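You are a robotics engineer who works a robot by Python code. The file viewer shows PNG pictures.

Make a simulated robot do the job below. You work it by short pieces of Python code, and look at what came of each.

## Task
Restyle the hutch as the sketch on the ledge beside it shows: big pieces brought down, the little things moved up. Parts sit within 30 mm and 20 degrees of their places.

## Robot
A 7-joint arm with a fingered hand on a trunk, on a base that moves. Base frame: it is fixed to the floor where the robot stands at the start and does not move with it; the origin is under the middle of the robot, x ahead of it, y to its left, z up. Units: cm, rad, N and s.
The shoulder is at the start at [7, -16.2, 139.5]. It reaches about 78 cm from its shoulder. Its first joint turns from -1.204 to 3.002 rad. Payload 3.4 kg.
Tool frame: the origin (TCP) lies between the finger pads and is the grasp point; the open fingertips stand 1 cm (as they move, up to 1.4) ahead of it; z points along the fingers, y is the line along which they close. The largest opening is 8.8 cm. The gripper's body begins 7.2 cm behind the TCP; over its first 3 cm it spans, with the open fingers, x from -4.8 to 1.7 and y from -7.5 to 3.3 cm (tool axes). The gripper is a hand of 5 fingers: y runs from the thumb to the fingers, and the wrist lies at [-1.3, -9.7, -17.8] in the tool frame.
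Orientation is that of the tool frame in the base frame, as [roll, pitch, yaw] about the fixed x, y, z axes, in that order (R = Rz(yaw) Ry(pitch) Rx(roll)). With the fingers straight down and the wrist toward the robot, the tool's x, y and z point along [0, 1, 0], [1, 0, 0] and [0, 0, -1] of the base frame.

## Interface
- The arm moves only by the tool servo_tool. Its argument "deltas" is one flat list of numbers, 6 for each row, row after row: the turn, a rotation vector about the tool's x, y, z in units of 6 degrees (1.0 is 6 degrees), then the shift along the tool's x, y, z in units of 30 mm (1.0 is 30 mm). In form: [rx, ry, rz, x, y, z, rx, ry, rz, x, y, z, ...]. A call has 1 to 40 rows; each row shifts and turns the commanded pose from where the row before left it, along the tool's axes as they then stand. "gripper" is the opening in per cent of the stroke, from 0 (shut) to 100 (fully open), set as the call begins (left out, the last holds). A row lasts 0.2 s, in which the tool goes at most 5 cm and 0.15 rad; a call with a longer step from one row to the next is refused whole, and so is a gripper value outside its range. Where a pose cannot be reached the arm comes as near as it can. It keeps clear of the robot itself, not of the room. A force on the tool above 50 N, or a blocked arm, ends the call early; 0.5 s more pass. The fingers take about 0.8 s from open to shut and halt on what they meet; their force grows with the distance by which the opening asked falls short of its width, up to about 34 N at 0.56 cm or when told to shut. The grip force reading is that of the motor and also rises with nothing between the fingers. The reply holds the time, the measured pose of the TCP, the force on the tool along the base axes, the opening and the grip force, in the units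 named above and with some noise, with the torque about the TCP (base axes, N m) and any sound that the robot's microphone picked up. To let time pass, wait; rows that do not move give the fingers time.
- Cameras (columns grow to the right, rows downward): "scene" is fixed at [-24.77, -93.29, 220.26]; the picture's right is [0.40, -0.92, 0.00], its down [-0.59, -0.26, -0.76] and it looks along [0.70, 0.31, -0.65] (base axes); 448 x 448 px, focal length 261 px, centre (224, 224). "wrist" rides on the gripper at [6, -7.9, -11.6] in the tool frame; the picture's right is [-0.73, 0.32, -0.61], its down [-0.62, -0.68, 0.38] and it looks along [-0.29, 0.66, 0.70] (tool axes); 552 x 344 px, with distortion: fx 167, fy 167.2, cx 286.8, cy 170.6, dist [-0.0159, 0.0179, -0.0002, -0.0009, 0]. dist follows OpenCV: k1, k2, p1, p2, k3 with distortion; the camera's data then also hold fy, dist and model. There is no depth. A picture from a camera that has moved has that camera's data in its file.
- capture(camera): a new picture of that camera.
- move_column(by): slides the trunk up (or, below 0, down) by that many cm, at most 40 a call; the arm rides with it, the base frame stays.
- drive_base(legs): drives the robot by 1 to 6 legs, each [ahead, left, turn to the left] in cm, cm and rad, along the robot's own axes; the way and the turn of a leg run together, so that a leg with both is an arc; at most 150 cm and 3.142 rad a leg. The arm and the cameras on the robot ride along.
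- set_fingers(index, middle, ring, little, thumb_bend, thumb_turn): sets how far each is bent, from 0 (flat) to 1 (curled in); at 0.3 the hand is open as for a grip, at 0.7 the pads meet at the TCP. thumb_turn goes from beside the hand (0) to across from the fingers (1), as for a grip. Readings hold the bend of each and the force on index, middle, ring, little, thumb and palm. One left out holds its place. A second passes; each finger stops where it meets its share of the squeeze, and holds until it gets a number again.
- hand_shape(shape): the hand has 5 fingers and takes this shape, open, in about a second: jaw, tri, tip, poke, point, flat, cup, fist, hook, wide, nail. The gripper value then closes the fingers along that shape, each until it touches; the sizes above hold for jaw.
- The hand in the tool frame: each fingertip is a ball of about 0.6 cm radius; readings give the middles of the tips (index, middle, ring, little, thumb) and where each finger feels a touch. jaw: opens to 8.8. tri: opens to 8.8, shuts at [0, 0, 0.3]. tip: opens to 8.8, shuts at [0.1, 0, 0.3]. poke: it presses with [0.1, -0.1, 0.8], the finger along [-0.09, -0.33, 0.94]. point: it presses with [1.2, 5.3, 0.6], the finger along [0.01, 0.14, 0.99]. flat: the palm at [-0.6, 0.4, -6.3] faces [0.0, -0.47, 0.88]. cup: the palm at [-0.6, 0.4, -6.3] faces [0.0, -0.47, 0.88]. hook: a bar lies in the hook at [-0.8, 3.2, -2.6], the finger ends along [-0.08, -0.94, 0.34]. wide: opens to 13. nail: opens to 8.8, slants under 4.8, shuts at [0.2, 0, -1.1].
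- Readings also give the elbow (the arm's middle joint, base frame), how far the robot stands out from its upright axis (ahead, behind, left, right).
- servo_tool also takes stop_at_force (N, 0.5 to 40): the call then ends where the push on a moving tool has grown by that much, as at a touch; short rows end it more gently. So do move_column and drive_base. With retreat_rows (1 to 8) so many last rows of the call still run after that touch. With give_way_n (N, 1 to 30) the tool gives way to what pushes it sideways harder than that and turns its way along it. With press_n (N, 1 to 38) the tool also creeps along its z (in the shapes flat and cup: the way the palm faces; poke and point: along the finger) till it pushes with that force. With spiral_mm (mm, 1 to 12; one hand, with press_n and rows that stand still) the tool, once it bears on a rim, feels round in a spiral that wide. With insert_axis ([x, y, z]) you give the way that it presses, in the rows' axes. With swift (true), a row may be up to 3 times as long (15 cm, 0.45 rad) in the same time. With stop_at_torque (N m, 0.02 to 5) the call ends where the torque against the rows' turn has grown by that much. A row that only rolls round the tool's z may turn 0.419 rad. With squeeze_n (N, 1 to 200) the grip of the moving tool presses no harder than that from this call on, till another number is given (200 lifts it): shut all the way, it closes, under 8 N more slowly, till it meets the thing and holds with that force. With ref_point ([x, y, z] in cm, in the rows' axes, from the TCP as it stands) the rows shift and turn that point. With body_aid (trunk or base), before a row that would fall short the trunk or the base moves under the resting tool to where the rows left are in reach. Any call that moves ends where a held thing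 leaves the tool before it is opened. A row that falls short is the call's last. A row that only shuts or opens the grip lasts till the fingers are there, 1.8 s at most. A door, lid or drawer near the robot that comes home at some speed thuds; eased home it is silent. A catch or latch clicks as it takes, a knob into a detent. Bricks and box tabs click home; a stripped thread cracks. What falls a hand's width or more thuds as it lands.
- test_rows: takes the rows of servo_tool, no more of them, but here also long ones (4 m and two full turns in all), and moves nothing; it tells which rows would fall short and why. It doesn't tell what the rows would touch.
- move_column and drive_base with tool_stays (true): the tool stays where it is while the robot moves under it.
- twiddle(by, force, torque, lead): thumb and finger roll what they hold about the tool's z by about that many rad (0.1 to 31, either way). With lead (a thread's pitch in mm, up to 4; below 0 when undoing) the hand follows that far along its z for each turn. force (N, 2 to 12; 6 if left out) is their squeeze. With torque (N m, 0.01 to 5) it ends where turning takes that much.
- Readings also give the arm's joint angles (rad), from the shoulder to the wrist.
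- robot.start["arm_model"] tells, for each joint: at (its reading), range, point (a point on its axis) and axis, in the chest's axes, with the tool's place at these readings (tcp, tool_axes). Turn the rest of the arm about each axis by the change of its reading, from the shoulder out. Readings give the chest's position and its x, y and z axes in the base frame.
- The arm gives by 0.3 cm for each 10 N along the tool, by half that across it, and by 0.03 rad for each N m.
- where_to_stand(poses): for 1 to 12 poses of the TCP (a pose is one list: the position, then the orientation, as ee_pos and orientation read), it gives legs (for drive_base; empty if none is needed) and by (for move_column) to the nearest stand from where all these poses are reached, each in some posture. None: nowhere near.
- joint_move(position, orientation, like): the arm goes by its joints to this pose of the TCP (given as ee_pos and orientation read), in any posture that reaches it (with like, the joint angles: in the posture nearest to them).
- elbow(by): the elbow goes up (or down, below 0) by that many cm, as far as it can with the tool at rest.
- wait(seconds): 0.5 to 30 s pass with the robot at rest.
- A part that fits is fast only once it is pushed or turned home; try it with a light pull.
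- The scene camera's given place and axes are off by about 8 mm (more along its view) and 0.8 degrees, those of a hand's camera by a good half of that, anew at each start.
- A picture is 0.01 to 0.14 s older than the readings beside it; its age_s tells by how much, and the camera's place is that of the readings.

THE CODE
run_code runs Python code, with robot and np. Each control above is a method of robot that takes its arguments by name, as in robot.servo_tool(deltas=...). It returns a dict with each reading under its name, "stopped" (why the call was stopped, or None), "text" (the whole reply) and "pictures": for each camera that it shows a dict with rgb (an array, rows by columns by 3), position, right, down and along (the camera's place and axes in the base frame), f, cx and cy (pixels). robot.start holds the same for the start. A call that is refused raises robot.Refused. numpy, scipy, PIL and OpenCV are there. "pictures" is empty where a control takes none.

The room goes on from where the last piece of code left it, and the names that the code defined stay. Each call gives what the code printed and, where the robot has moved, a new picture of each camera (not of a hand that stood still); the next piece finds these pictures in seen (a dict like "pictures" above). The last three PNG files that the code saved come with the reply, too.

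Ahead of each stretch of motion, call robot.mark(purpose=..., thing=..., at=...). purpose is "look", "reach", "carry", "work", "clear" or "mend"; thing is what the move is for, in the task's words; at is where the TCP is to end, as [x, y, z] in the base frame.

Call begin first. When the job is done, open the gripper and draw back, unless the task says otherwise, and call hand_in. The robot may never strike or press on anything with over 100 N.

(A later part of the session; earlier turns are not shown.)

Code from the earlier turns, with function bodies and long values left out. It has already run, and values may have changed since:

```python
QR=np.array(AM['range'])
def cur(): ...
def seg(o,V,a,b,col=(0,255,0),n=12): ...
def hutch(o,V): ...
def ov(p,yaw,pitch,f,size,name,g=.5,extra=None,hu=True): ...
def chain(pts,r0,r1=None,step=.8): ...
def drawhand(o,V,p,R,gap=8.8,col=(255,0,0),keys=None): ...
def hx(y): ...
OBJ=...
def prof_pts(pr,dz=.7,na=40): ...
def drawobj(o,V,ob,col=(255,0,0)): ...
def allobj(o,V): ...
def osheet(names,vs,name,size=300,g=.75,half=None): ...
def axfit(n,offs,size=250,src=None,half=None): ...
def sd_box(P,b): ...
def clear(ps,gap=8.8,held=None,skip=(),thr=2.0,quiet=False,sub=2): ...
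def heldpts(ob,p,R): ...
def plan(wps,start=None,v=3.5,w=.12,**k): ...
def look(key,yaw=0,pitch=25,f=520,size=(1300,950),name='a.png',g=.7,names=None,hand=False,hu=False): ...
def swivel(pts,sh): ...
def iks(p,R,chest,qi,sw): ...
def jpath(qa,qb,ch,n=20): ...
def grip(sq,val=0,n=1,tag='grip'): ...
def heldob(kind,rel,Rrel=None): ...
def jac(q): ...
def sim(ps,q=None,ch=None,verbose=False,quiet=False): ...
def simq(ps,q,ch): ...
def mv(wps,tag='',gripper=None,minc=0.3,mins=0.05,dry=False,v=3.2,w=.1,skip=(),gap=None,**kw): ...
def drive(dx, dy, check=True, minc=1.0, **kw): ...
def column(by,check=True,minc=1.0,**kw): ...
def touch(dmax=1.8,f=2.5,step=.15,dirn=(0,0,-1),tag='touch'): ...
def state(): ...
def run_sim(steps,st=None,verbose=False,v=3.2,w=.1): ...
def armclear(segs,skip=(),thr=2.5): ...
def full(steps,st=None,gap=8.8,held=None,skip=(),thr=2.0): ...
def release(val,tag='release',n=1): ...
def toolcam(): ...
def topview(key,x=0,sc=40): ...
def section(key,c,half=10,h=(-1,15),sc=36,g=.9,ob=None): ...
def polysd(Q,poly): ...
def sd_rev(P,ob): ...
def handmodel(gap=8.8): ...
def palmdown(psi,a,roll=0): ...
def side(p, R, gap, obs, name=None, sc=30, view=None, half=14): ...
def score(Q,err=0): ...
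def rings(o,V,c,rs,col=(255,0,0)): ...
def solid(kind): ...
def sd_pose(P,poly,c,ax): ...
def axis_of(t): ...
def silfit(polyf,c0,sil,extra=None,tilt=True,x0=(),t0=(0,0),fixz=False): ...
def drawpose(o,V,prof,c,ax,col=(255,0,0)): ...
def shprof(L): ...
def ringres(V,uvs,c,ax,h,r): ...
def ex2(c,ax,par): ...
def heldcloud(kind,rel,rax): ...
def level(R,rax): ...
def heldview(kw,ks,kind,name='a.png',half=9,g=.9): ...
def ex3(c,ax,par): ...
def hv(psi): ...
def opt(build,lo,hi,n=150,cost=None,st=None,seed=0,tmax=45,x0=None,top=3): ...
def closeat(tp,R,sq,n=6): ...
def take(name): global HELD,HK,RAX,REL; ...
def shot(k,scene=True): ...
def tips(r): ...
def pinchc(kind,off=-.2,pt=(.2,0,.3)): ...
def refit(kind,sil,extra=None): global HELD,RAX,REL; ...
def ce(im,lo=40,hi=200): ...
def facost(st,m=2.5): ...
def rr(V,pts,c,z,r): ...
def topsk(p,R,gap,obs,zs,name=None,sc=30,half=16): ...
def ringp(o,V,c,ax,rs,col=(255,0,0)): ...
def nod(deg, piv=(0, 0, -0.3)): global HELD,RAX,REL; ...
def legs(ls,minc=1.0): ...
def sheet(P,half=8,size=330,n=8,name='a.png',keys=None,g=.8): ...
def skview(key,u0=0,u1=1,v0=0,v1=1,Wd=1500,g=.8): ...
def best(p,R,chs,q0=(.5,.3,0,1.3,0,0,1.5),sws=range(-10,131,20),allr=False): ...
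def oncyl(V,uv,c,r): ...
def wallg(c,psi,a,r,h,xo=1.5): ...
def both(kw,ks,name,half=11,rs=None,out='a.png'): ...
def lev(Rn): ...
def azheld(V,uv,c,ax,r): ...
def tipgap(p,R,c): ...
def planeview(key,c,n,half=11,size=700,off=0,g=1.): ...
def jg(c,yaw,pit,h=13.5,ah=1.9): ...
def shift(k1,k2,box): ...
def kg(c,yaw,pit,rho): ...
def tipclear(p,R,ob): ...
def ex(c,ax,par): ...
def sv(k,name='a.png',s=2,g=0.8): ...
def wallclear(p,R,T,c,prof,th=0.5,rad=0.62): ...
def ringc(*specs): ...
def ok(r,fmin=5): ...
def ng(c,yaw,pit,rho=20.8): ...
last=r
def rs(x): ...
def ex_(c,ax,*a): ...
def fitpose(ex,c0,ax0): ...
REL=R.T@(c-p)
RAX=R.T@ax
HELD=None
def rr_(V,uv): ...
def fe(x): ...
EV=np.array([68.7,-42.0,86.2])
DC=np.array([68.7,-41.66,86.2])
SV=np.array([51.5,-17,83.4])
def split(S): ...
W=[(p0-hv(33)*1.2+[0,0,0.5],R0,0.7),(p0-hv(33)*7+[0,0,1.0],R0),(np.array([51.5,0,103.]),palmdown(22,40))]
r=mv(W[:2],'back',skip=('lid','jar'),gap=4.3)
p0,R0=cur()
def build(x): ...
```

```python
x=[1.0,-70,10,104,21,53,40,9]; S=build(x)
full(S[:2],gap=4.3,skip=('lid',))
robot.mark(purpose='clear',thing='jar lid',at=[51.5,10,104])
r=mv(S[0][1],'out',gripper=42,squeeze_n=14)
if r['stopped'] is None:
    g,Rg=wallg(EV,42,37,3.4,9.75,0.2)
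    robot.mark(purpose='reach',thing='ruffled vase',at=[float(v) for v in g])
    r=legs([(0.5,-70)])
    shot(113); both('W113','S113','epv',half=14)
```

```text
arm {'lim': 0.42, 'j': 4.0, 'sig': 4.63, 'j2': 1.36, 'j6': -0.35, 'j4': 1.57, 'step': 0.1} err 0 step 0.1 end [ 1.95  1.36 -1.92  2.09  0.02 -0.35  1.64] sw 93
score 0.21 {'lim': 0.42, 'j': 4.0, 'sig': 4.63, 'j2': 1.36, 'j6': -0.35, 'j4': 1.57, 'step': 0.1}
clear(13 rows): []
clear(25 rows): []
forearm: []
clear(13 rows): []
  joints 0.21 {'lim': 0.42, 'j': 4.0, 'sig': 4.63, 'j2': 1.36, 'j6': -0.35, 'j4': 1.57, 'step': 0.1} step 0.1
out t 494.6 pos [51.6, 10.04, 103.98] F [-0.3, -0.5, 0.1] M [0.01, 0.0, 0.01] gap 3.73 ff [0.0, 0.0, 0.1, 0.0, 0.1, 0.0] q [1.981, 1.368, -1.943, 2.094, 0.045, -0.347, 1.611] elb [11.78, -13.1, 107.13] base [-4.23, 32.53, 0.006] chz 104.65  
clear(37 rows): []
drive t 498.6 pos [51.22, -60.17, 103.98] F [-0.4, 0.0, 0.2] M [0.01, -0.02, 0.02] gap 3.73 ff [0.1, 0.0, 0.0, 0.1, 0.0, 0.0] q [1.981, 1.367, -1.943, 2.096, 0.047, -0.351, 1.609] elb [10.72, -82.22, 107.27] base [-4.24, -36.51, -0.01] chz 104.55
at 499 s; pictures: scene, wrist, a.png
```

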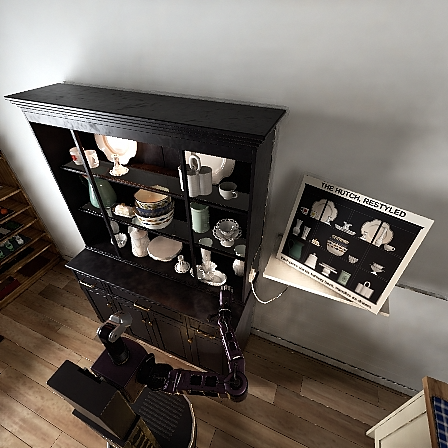

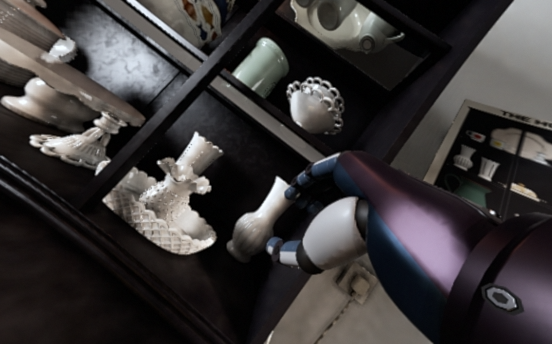

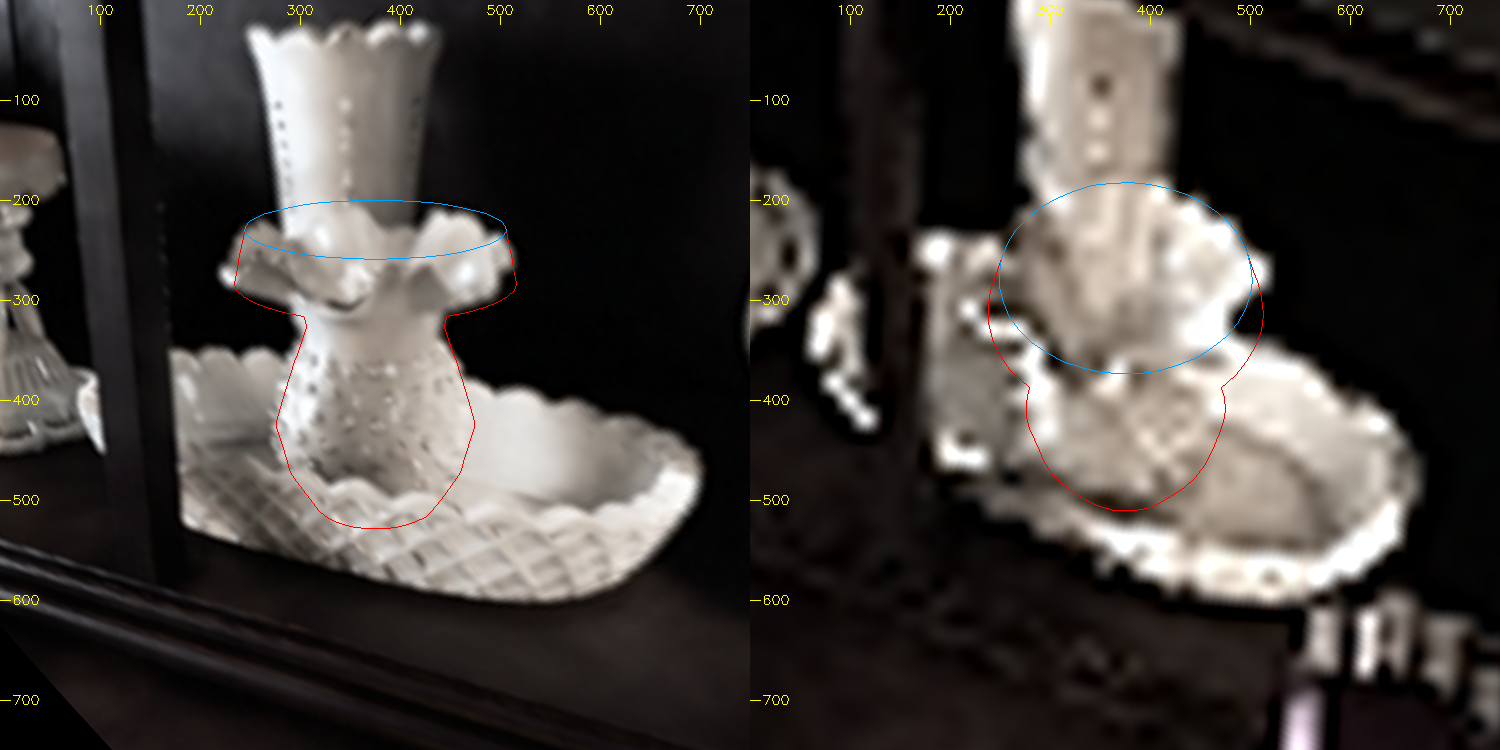

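```python
g,Rg=wallg(EV,44,37,3.4,9.75,0.2)
pre=g-Rg[:,2]*4.5+Rg[:,1]*0.3
r=mv([(pre-hv(44)*4+[0,0,1.5],Rg),(pre,Rg,2)],'pre')
shot(114); Vw,Vs=both('W114','S114','epv',half=8)
print(Vw['position'])
```

```text
clear(9 rows): []
  joints 0.17 {'lim': 0.31, 'j': 3.0, 'sig': 4.35, 'j2': 1.37, 'j6': 0.29, 'j4': 1.25, 'step': 0.16} step 0.16
pre t 501.4 pos [64.2, -45.69, 99.7] F [0.8, 0.2, 0.0] M [-0.02, 0.01, -0.02] gap 3.73 ff [0.0, 0.1, 0.0, 0.1, 0.0, 0.0] q [1.981, 0.606, -2.224, 1.258, 0.354, 0.286, 1.597] elb [27.54, -68.53, 114.05] base [-4.24, -36.46, -0.01] chz 104.66  
[ 50.77 -49.8  105.15]
at 501 s; pictures: scene, wrist, a.png
```

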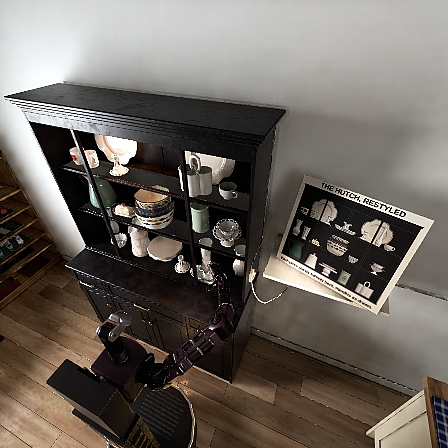

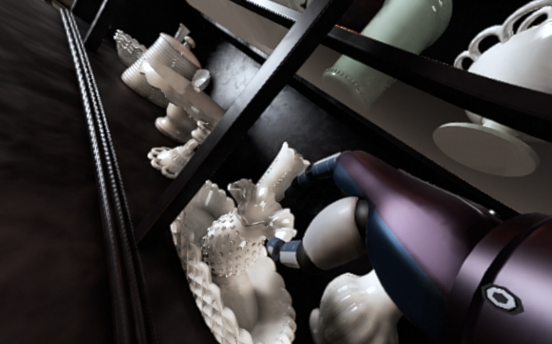

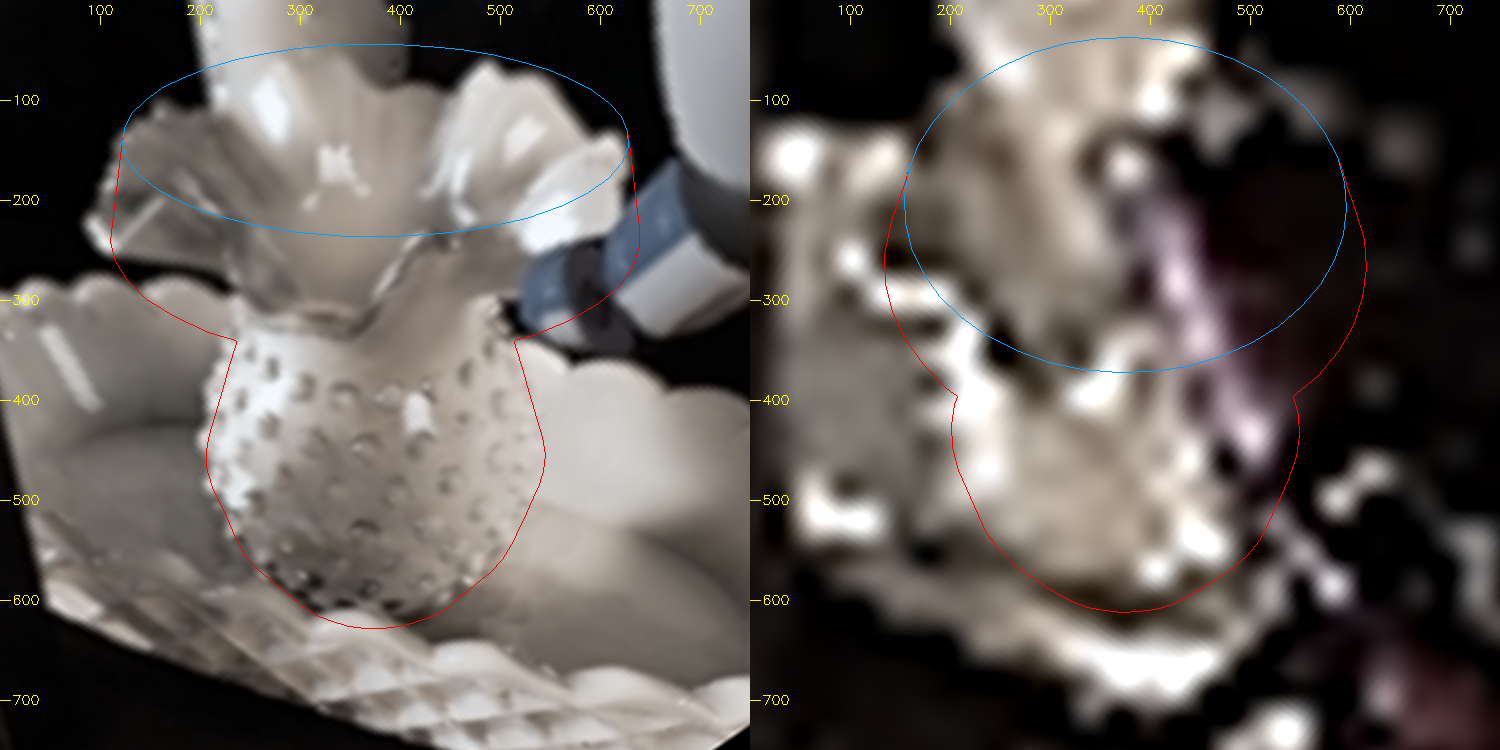

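```python
EV=np.array([68.65,-41.87,86.2]);OBJ['epv']=('epv',*EV)
g,Rg=wallg(EV,45,37,3.3,9.65,0.25)
r=mv([(g,Rg,1)],'astride',skip=('epv',));tips(r)
if r['stopped'] is None and max(r['finger forces'])<3:
    r=closeat(g,Rg,14,n=6)
shot(115); Vw,Vs=both('W115','S115','epv',half=8)
```

```text
clear(7 rows): []
  joints 0.3 {'lim': 0.34, 'j': 3.0, 'sig': 7.49, 'j2': 0.62, 'j6': 0.31, 'j4': 1.14, 'step': 0.03} step 0.03
astride t 503.2 pos [66.21, -44.23, 95.91] F [0.1, -0.7, 1.1] M [0.03, 0.02, 0.0] gap 3.73 ff [0.0, 0.0, 0.0, 0.0, 0.1, 0.0] q [1.841, 0.532, -2.155, 1.114, 0.353, 0.326, 1.539] elb [29.61, -66.51, 110.51] base [-4.24, -36.46, -0.01] chz 104.66  
   [[0.54, 2.36, 0.36], [-1.03, 2.53, 0.28], [-2.3, 2.54, -0.03], [-3.63, 2.53, -1.02], [0.03, -2.49, 0.35]] None mean None gf 0.0
close t 504.9 pos [66.16, -44.0, 95.99] F [-0.6, -0.4, 2.4] M [0.0, -0.01, 0.02] gap 0.01 ff [1.8, 1.3, 0.0, 0.0, 1.6, 0.0] q [1.831, 0.536, -2.138, 1.119, 0.351, 0.326, 1.524] elb [29.94, -66.58, 110.19] base [-4.24, -36.46, -0.01] chz 104.67  
   [[0.47, 0.58, 0.45], [-1.05, 0.57, 0.42], [-2.36, 1.15, -0.06], [-3.66, 1.3, -1.02], [0.07, -0.69, 0.32]] [[0.5, 0.19, 0.46], [-0.98, 0.02, 0.45], None, None, [0.02, -0.2, 0.26]] [0.2, 0.12, 1.05] 10.2
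at 505 s; pictures: scene, wrist, a.png
```

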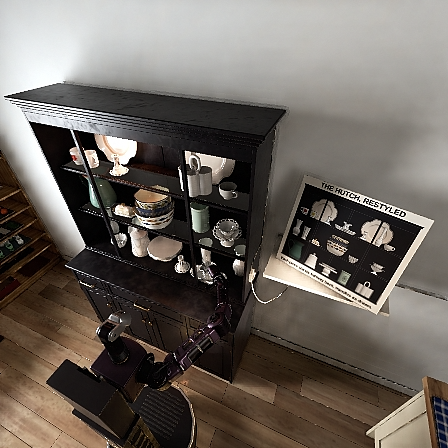

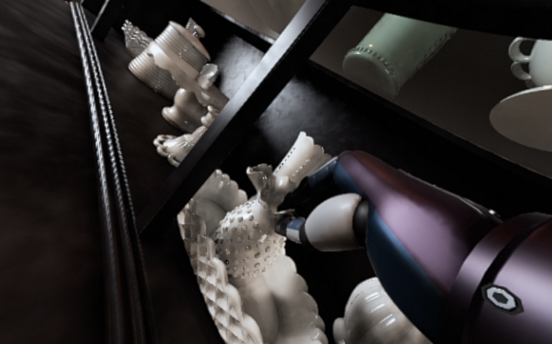

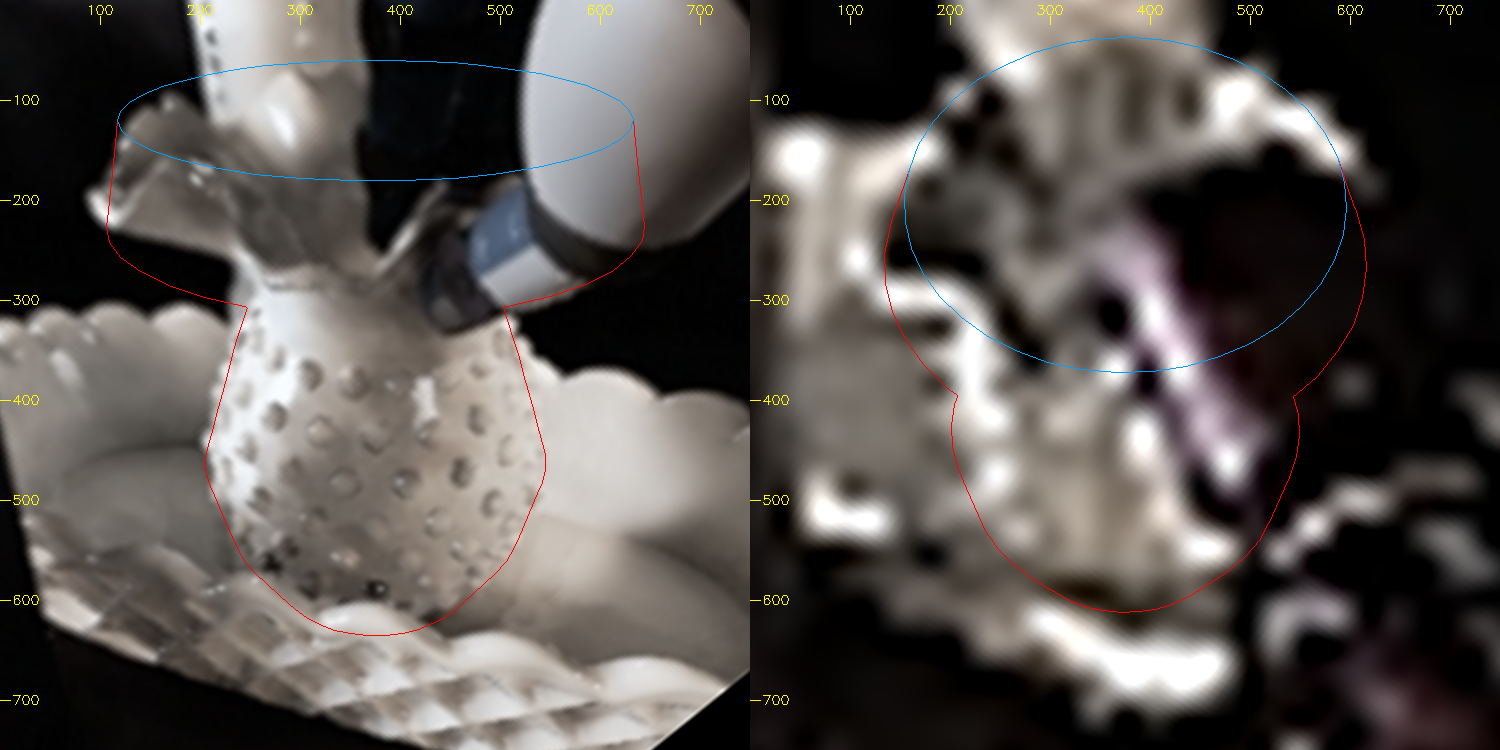

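```python
print(cur(), last['clock'])
r=grip(18,n=3); tips(r)
shot(116); Vw,Vs=both('W116','S116','epv',half=8)
```

```text
(array([ 66.16, -44.  ,  95.99]), array([[-0.71,  0.56,  0.43],
       [ 0.7 ,  0.57,  0.43],
       [-0.  ,  0.61, -0.8 ]])) 504.9
grip t 505.7 pos [66.14, -43.97, 95.96] F [0.6, -0.2, 1.3] M [-0.01, -0.12, -0.03] gap 0.01 ff [8.8, 4.9, 1.1, 2.4, 15.4, 0.1] q [1.829, 0.536, -2.135, 1.119, 0.351, 0.325, 1.52] elb [29.7, -66.55, 109.99] base [-4.24, -36.46, -0.01] chz 104.66  
  gf 17.8 tips [[0.54, 0.66, 0.33], [-1.02, 0.46, 0.28], [-2.14, 1.05, 0.02], [-3.6, 1.16, -1.02], [0.03, -0.53, 0.14]] [('touch', [[0.51, 0.13, 0.47], [-0.9, 0.2, 0.44], [-2.52, 0.95, 0.51], [-3.74, 1.27, -0.48], [0.11, -0.1, 0.18]])]
   [[0.54, 0.66, 0.33], [-1.02, 0.46, 0.28], [-2.14, 1.05, 0.02], [-3.6, 1.16, -1.02], [0.03, -0.53, 0.14]] [[0.51, 0.13, 0.47], [-0.9, 0.2, 0.44], [-2.52, 0.95, 0.51], [-3.74, 1.27, -0.48], [0.11, -0.1, 0.18]] mean [0.53, 0.02, 1.14] gf 17.8
at 506 s; pictures: scene, wrist, a.png
```

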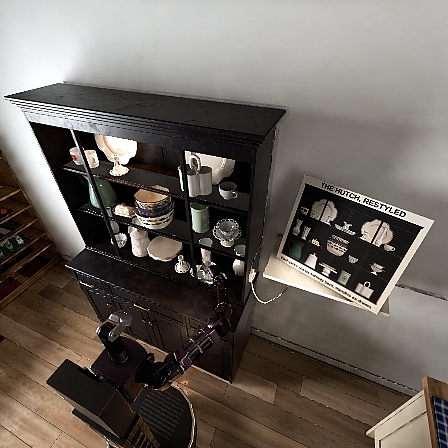

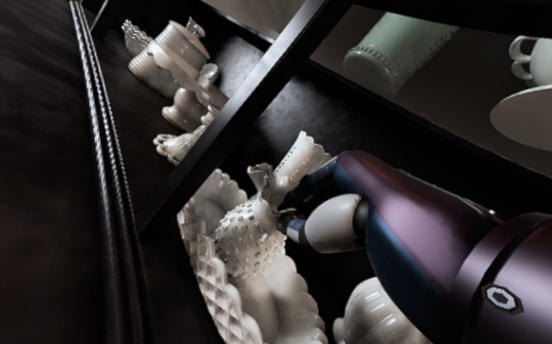

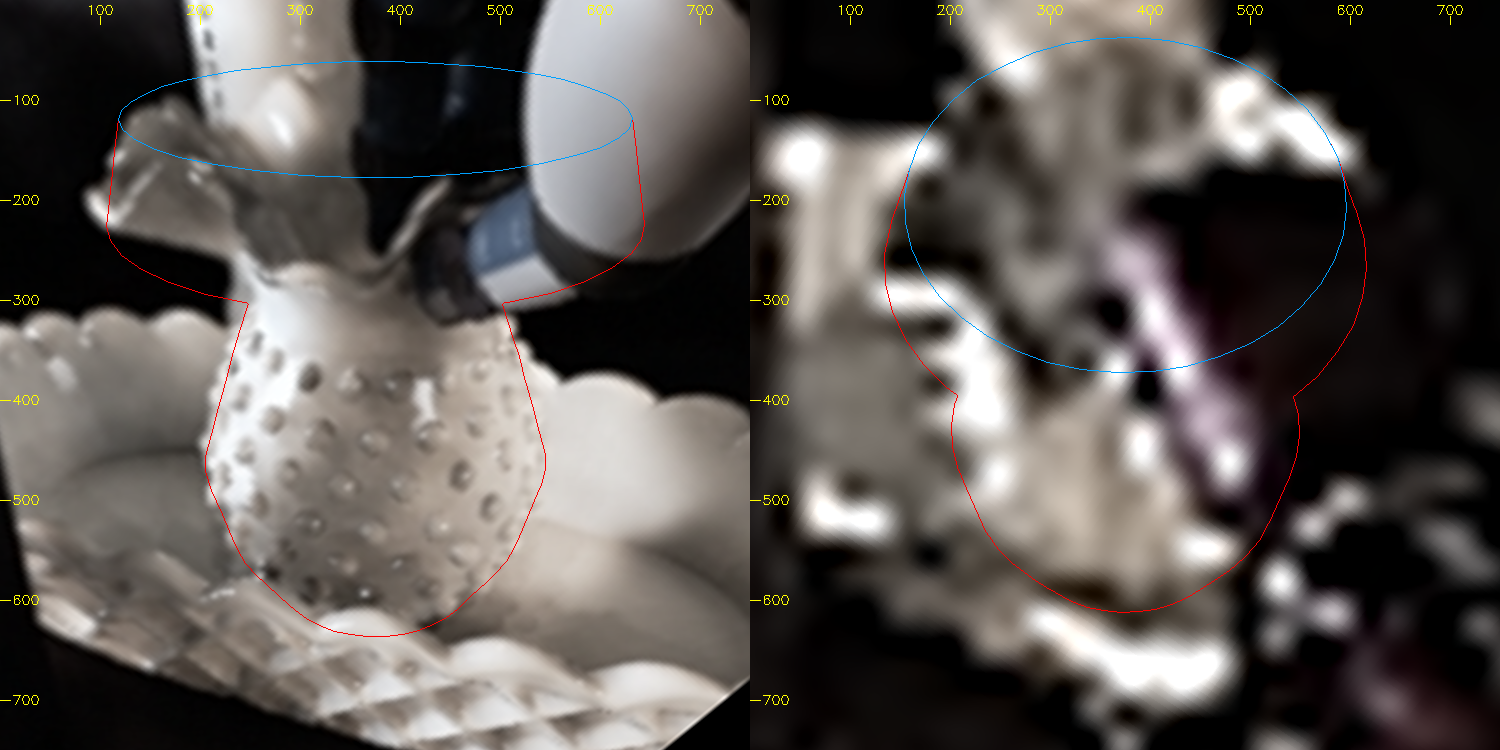

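```python
take('epv')
p,R=cur()
gs,Rs=wallg(SV,40,37,3.4,9.75,0.2)
robot.mark(purpose='carry',thing='ruffled vase',at=[float(v) for v in gs])
r=mv([(p+[0,0,1.5],R,0.6),(p+[0,0,4.8],R,1.2)],'lift',minc=-5,skip=('dish',));tips(r)
shot(117); Vw,Vs=heldview('W117','S117','epv',half=10)
```

```text
clear(8 rows): [(0.4, 'floor', 'HELD', 0)]
  joints 0.3 {'lim': 0.34, 'j': 3.0, 'sig': 7.43, 'j2': 0.56, 'j6': 0.36, 'j4': 1.12, 'step': 0.03} step 0.03
lift t 507.7 pos [66.09, -43.84, 100.76] F [-0.4, -0.3, -2.3] M [-0.02, 0.03, 0.03] gap 0.01 ff [10.2, 5.1, 0.2, 0.0, 16.5, 0.1] q [1.962, 0.504, -2.232, 1.107, 0.349, 0.368, 1.646] elb [29.1, -65.83, 113.53] base [-4.24, -36.46, -0.01] chz 104.66  
   [[0.67, 0.59, 0.33], [-0.93, 0.52, 0.31], [-2.23, 0.69, -0.15], [-3.48, 1.14, -1.07], [0.07, -0.37, 0.05]] [[0.53, 0.28, 0.22], [-0.77, 0.12, 0.3], None, None, [0.09, -0.14, 0.27]] mean None gf 17.7
held base [ 68.55 -41.74  90.99] axis [0. 0. 1.]
at 508 s; pictures: scene, wrist, a.png
```

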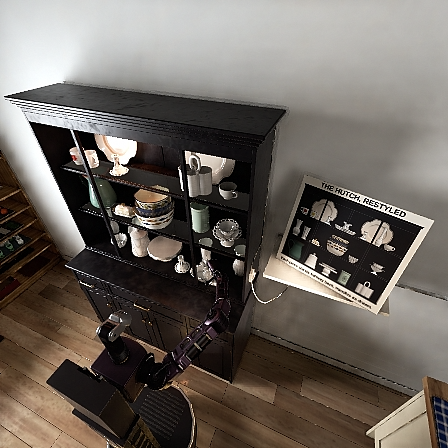

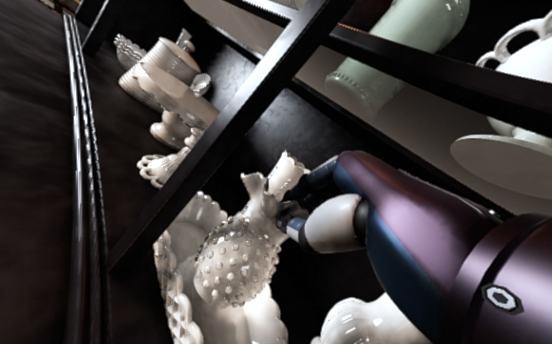

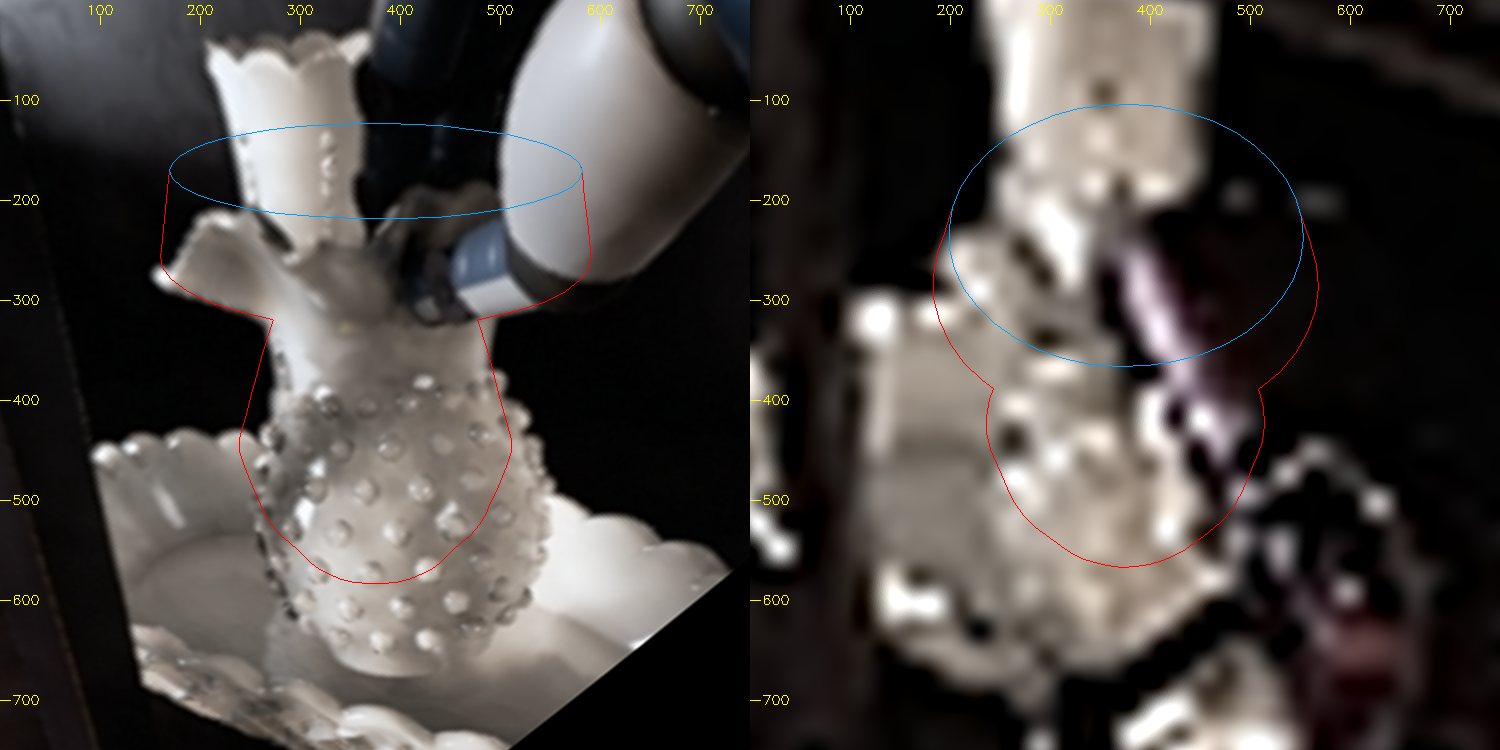

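```python
p,R=cur()
def pin(c,ax,r_=3.3,h_=9.65,w=1.0):
    v=p+R@np.array([0,0.1,0.25])-c; h=v@ax; return [w*(h-(h_-0.2)),w*(np.linalg.norm(v-h*ax)-(r_-0.2))]
sil=[(Vw,[(273,340),(268,420),(256,500),(262,560),(290,622),(400,676),(520,615),(548,560),(552,490),(525,410),(492,340),(153,274)],1.0)]
refit('epv',sil,lambda c,ax,par:pin(c,ax))
Vw,Vs=heldview('W117','S117','epv',half=10)
print(REL,RAX,lev(R))
```

```text
fit c [ 65.2  -44.36  90.88] axis [0.32 0.27 0.91] tilt 24.9 par [] rms 0.11
held base [ 65.2  -44.36  90.88] axis [0.32 0.27 0.91]
[ 0.31 -6.76  7.28] [-0.05  0.88 -0.47] [[-0.7   0.3   0.64]
 [ 0.71  0.36  0.61]
 [-0.05  0.88 -0.47]]
at 508 s; pictures: a.png
```

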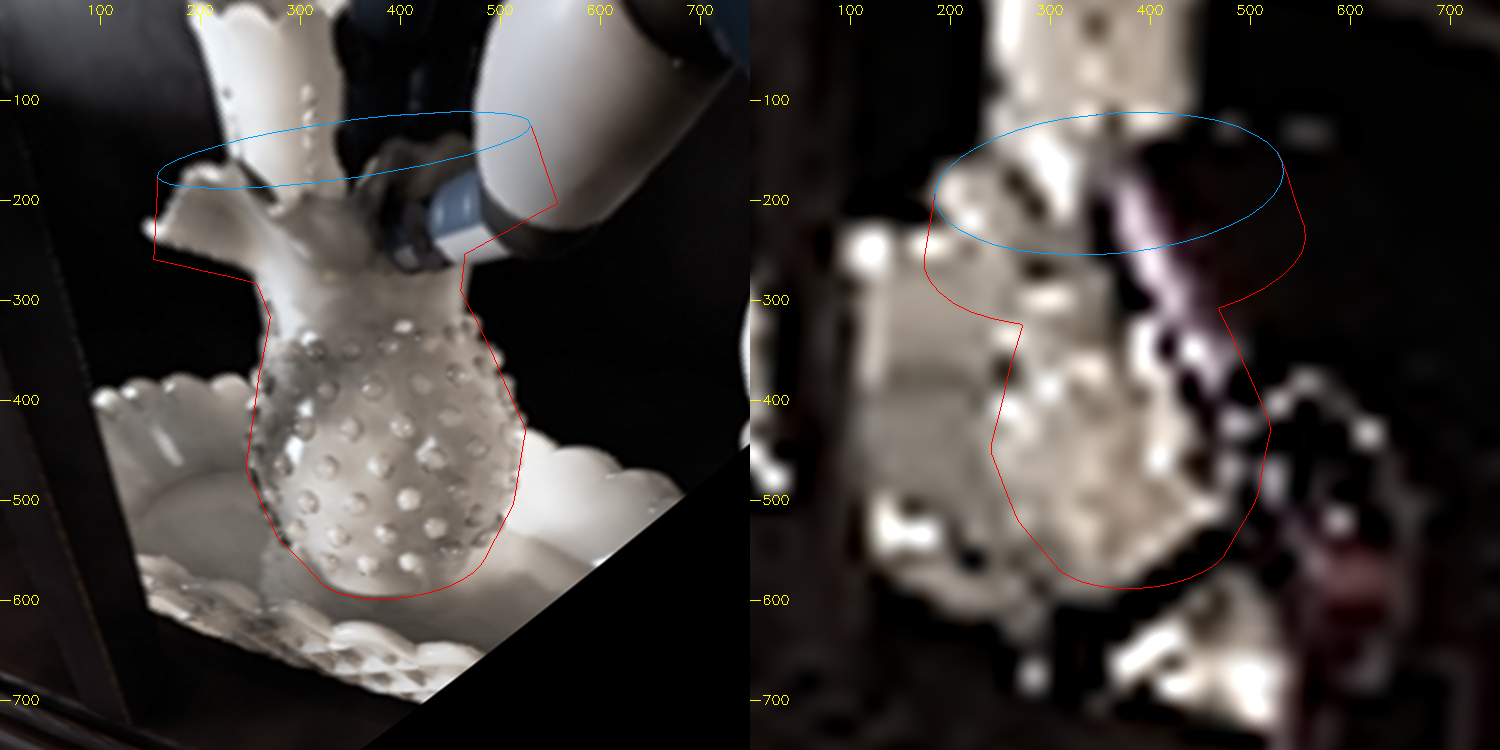

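```python
p0,R0=cur()
def hp(c,R): return (np.array(c,float)-R@REL,R)
SV=np.array([52,-16,83.4])
R1=lev(palmdown(42,40)); R2=lev(palmdown(38,40))
W=[hp([67,-45.5,91.6],R1),hp([54,-46.5,91.6],R1),hp([52,-38,91],R1),hp(SV+[0,0,3.0],R2)]
full([('arm',W)],gap=0.1,held=HELD,thr=2.5)
robot.mark(purpose='carry',thing='ruffled vase',at=[float(v) for v in hp(SV,R2)[0]])
r=mv(W,'to counter',v=2.6,w=0.08);tips(r)
shot(118); Vw,Vs=heldview('W118','S118','epv',half=10)
```

```text
arm {'lim': 0.33, 'j': 3.0, 'sig': 5.67, 'j2': 1.06, 'j6': 0.37, 'j4': 1.11, 'step': 0.21} err 0 step 0.21 end [ 0.74  0.07 -0.95  1.87 -0.29 -0.7   0.78] sw 37
score 0.12 {'lim': 0.33, 'j': 3.0, 'sig': 5.67, 'j2': 1.06, 'j6': 0.37, 'j4': 1.11, 'step': 0.21}
clear(21 rows): [(0.2, 'dish', 'HELD', 0), (2.4, 'postR', 'HELD', 0)]
forearm: []
clear(25 rows): [(0.2, 'dish', 'HELD', 0)]
  joints 0.16 {'lim': 0.33, 'j': 3.0, 'sig': 5.64, 'j2': 1.06, 'j6': 0.37, 'j4': 1.11, 'step': 0.17} step 0.17
Traceback (most recent call last):
  File "code215", line 8, in <module>
    r=mv(W,'to counter',v=2.6,w=0.08);tips(r)
  File "code35", line 10, in mv
    assert not c or c[0][0]>=minc,'clearance'
           ^^^^^^^^^^^^^^^^^^^^^^
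AssertionError: clearance
at 508 s; pictures: none, as the robot has not moved
```

```python
W=[hp([67.2,-45,92.0],R1),hp([54,-46.5,91.8],R1),hp([52,-38,91],R1),hp(SV+[0,0,3.0],R2)]
gd,Rd=wallg(DC,9,35,4.4,2.3,0.9); gs=hp(SV,R2)[0]
o=run_sim(split([('arm',W+[(gs,R2),(gs-R2[:,2]*5,R2),(gd+[-10,-2,9],Rd),(gd+[-1,0,3.5],Rd),(gd,Rd,1),(gd+[0,-10,1.5],Rd),(gd+[-14,-10,2],Rd)])]),state(),True)
r=mv(W,'to counter',v=2.6,w=0.08,minc=0.1);tips(r)
shot(118); Vw,Vs=heldview('W118','S118','epv',half=10)
```

```text
arm {'lim': 0.33, 'j': 3.0, 'sig': 6.86, 'j2': 0.79, 'j6': 0.37, 'j4': 1.11, 'step': 0.19} err 0 step 0.19 end [ 1.37  0.79 -1.34  1.35  0.38  0.22  1.  ] sw 82
 arm {'lim': 0.51, 'j': 4.0, 'sig': 5.6, 'j2': 1.1, 'j6': 0.22, 'j4': 1.35, 'step': 0.16} err 0 step 0.16 end [ 0.94  1.1  -0.9   2.    0.39 -0.07  0.92] sw 75
 arm {'lim': 0.36, 'j': 4.0, 'sig': 5.6, 'j2': 1.1, 'j6': -0.07, 'j4': 2.0, 'step': 0.11} err 0 step 0.11 end [ 0.84  0.85 -0.81  2.15  0.24 -0.38  0.88] sw 63
 arm {'lim': 0.36, 'j': 4.0, 'sig': 9.1, 'j2': 0.85, 'j6': -0.38, 'j4': 1.87, 'step': 0.11} err 0 step 0.11 end [ 0.75  0.07 -0.96  1.87 -0.29 -0.7   0.79] sw 37
 arm {'lim': 0.48, 'j': 2.0, 'sig': 10.27, 'j2': 0.08, 'j6': -0.62, 'j4': 1.83, 'step': 0.04} err 0 step 0.04 end [ 0.67  0.08 -0.95  1.83 -0.37 -0.62  0.81] sw 35
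 arm {'lim': 0.46, 'j': 4.0, 'sig': 10.27, 'j2': 0.16, 'j6': -0.62, 'j4': 1.83, 'step': 0.08} err 0 step 0.08 end [ 0.67  0.16 -0.97  2.06 -0.3  -0.78  0.77] sw 37
 arm {'lim': -0.02, 'j': 6.0, 'sig': 11.15, 'j2': 0.48, 'j6': -0.78, 'j4': 2.06, 'step': 0.1} err 0 step 0.1 end [ 0.93  0.48 -0.65  2.09  0.26 -1.44  0.71] sw 45
 arm {'lim': -0.02, 'j': 6.0, 'sig': 12.8, 'j2': 0.48, 'j6': -1.08, 'j4': 1.64, 'step': 0.12} err 0 step 0.12 end [ 0.94  0.35 -0.72  1.64  0.17 -1.08  0.66] sw 43
 arm {'lim': 0.33, 'j': 6.0, 'sig': 12.27, 'j2': 0.35, 'j6': -0.98, 'j4': 1.57, 'step': 0.03} err 0 step 0.03 end [ 0.9   0.34 -0.73  1.57  0.12 -0.98  0.68] sw 43
 arm {'lim': 0.44, 'j': 6.0, 'sig': 10.46, 'j2': 0.58, 'j6': -0.88, 'j4': 1.57, 'step': 0.08} err 0 step 0.08 end [ 0.89  0.58 -0.67  1.61  0.37 -0.88  0.57] sw 49
 arm {'lim': 0.25, 'j': 6.0, 'sig': 10.46, 'j2': 0.81, 'j6': -0.88, 'j4': 1.61, 'step': 0.14} err 0 step 0.14 end [ 0.61  0.81 -0.55  2.25  0.29 -1.17  0.79] sw 55
clear(25 rows): [(0.2, 'dish', 'HELD', 0)]
  joints 0.16 {'lim': 0.33, 'j': 3.0, 'sig': 5.66, 'j2': 1.07, 'j6': 0.37, 'j4': 1.11, 'step': 0.17} step 0.17
to counter t 513.2 pos [49.57, -18.09, 95.62] F [0.5, 0.1, -2.1] M [-0.09, 0.09, 0.0] gap 0.01 ff [10.7, 5.5, 0.6, 0.0, 18.7, 0.0] q [0.771, 0.079, -0.983, 1.848, -0.312, -0.696, 0.84] elb [25.71, -52.93, 83.28] base [-4.24, -36.46, -0.01] chz 104.55  
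   [[0.46, 0.56, 0.33], [-1.16, 0.45, 0.34], [-2.33, 0.42, -0.1], [-3.48, 1.14, -1.07], [0.02, -0.49, 0.27]] [[0.5, 0.4, 0.21], [-1.06, 0.04, 0.17], [-2.41, 0.38, -0.08], None, [-0.01, -0.08, 0.28]] mean None gf 18.0
held base [ 52.25 -16.17  86.24] axis [-0.   -0.01  1.  ]
at 513 s; pictures: scene, wrist, a.png
```

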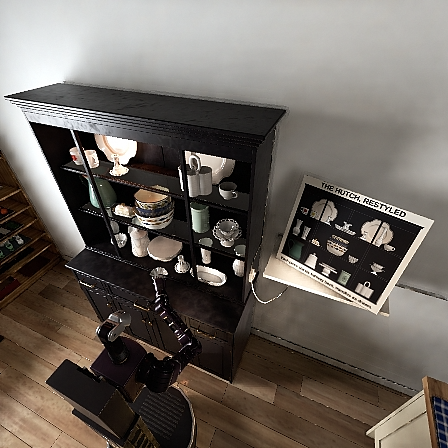

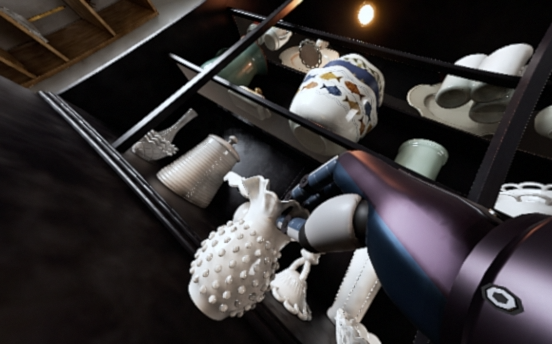

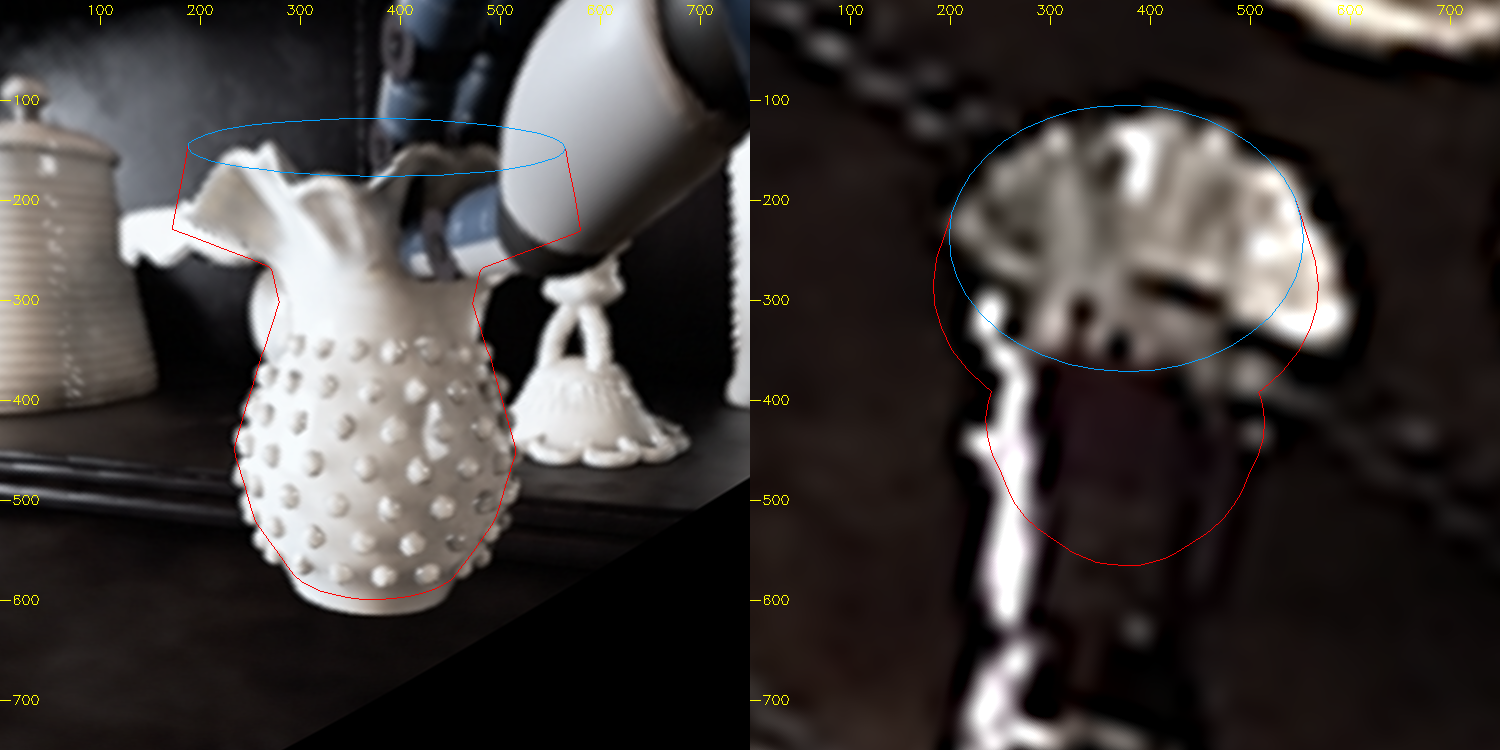

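```python
p,R=cur()
r=mv([(p+[0,0,-1.5],R,1)],'down')
r=touch(dmax=2.0,f=2.5,step=0.15)
p,R=cur();print('base',p+R@REL)
shot(119); Vw,Vs=heldview('W119','S119','epv',half=10)
```

```text
clear(4 rows): [(1.3, 'counter', 'HELD', 3)]
  joints 0.31 {'lim': 0.48, 'j': 2.0, 'sig': 10.51, 'j2': 0.1, 'j6': -0.66, 'j4': 1.85, 'step': 0.02} step 0.02
down t 514.2 pos [49.34, -18.0, 94.33] F [-0.3, 0.4, -1.6] M [-0.07, 0.03, 0.02] gap 0.01 ff [11.6, 5.0, 1.4, 0.0, 20.5, 0.0] q [0.733, 0.077, -0.981, 1.834, -0.351, -0.66, 0.846] elb [24.59, -52.75, 82.57] base [-4.24, -36.46, -0.01] chz 104.54  
touch t 516.7 pos [49.47, -17.83, 93.28] F [0.0, -1.0, -1.5] M [-0.04, 0.04, -0.03] gap 0.01 ff [11.0, 5.9, 0.6, 0.0, 19.2, 0.0] q [0.719, 0.084, -0.993, 1.82, -0.387, -0.641, 0.878] elb [24.37, -52.97, 82.35] base [-4.24, -36.46, -0.01] chz 104.53 STOP stopped in row 10: the force on the tool changed by as much as was asked; the commanded pose now lies on the row's line, as far along as the tool got
base [ 52.15 -15.91  83.9 ]
held base [ 52.15 -15.91  83.9 ] axis [-0.   -0.01  1.  ]
at 517 s; pictures: scene, wrist, a.png
```

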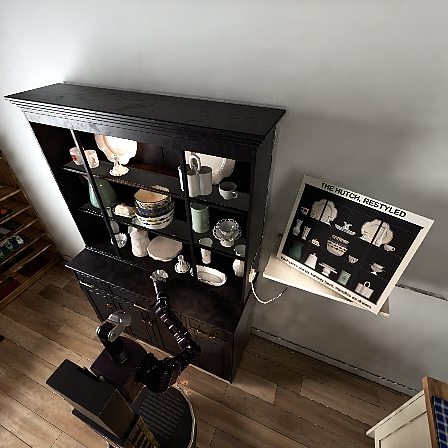

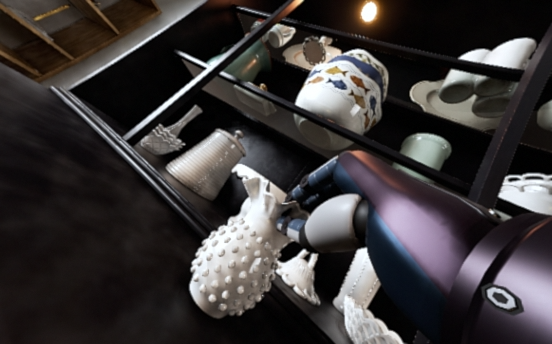

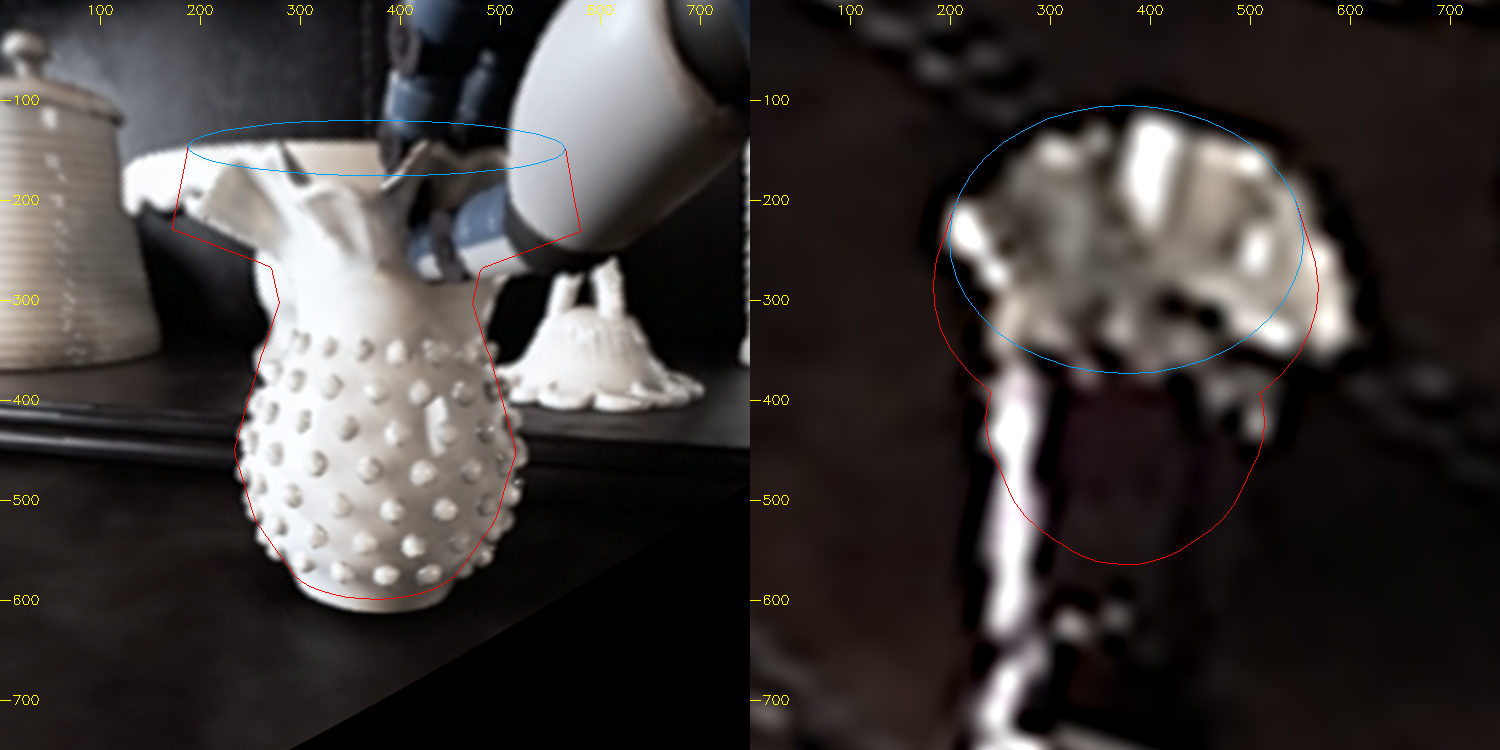

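```python
p,R=cur()
robot.mark(purpose='clear',thing='ruffled vase',at=[float(v) for v in p-R[:,2]*5])
r=mv([(p+[0,0,-0.2],R,0.2)],'ease',gripper=8,minc=-2);tips(r)
r=release(38);tips(r)
HELD=None
OBJ['epv']=('epv',52.0,-16.1,83.45)
shot(120); Vw,Vs=both('W120','S120','epv',half=10)
```

```text
clear(3 rows): [(0.3, 'counter', 'HELD', 2)]
  joints 0.32 {'lim': 0.49, 'j': 2.0, 'sig': 10.17, 'j2': 0.1, 'j6': -0.64, 'j4': 1.82, 'step': 0.01} step 0.01
ease t 518.5 pos [49.42, -17.84, 93.1] F [-0.2, -0.6, 0.8] M [0.0, 0.03, 0.0] gap 0.56 ff [0.1, 0.1, 0.3, 0.0, 0.3, 0.0] q [0.71, 0.082, -0.99, 1.815, -0.396, -0.63, 0.881] elb [24.0, -53.01, 81.88] base [-4.24, -36.46, -0.01] chz 104.53  
   [[0.37, 0.83, 0.31], [-1.2, 0.67, 0.3], [-2.25, 0.58, -0.12], [-3.5, 0.92, -1.07], [0.04, -1.01, 0.15]] [None, None, [-2.29, 1.0, -0.44], None, [-0.02, -0.52, 0.46]] mean None gf 0.0
release t 519.4 pos [49.47, -17.79, 93.05] F [-0.4, -0.5, 0.4] M [0.01, 0.01, 0.01] gap 3.32 ff [0.0, 0.1, 0.1, 0.1, 0.0, 0.1] q [0.71, 0.082, -0.99, 1.813, -0.398, -0.627, 0.881] elb [24.11, -53.03, 82.06] base [-4.24, -36.46, -0.01] chz 104.53  
   [[0.54, 2.19, 0.24], [-1.08, 2.13, 0.28], [-2.33, 2.26, 0.02], [-3.63, 2.38, -0.97], [0.0, -2.45, 0.28]] None mean [0.19, -0.38, -0.17] gf 0.1
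at 519 s; pictures: scene, wrist, a.png
```

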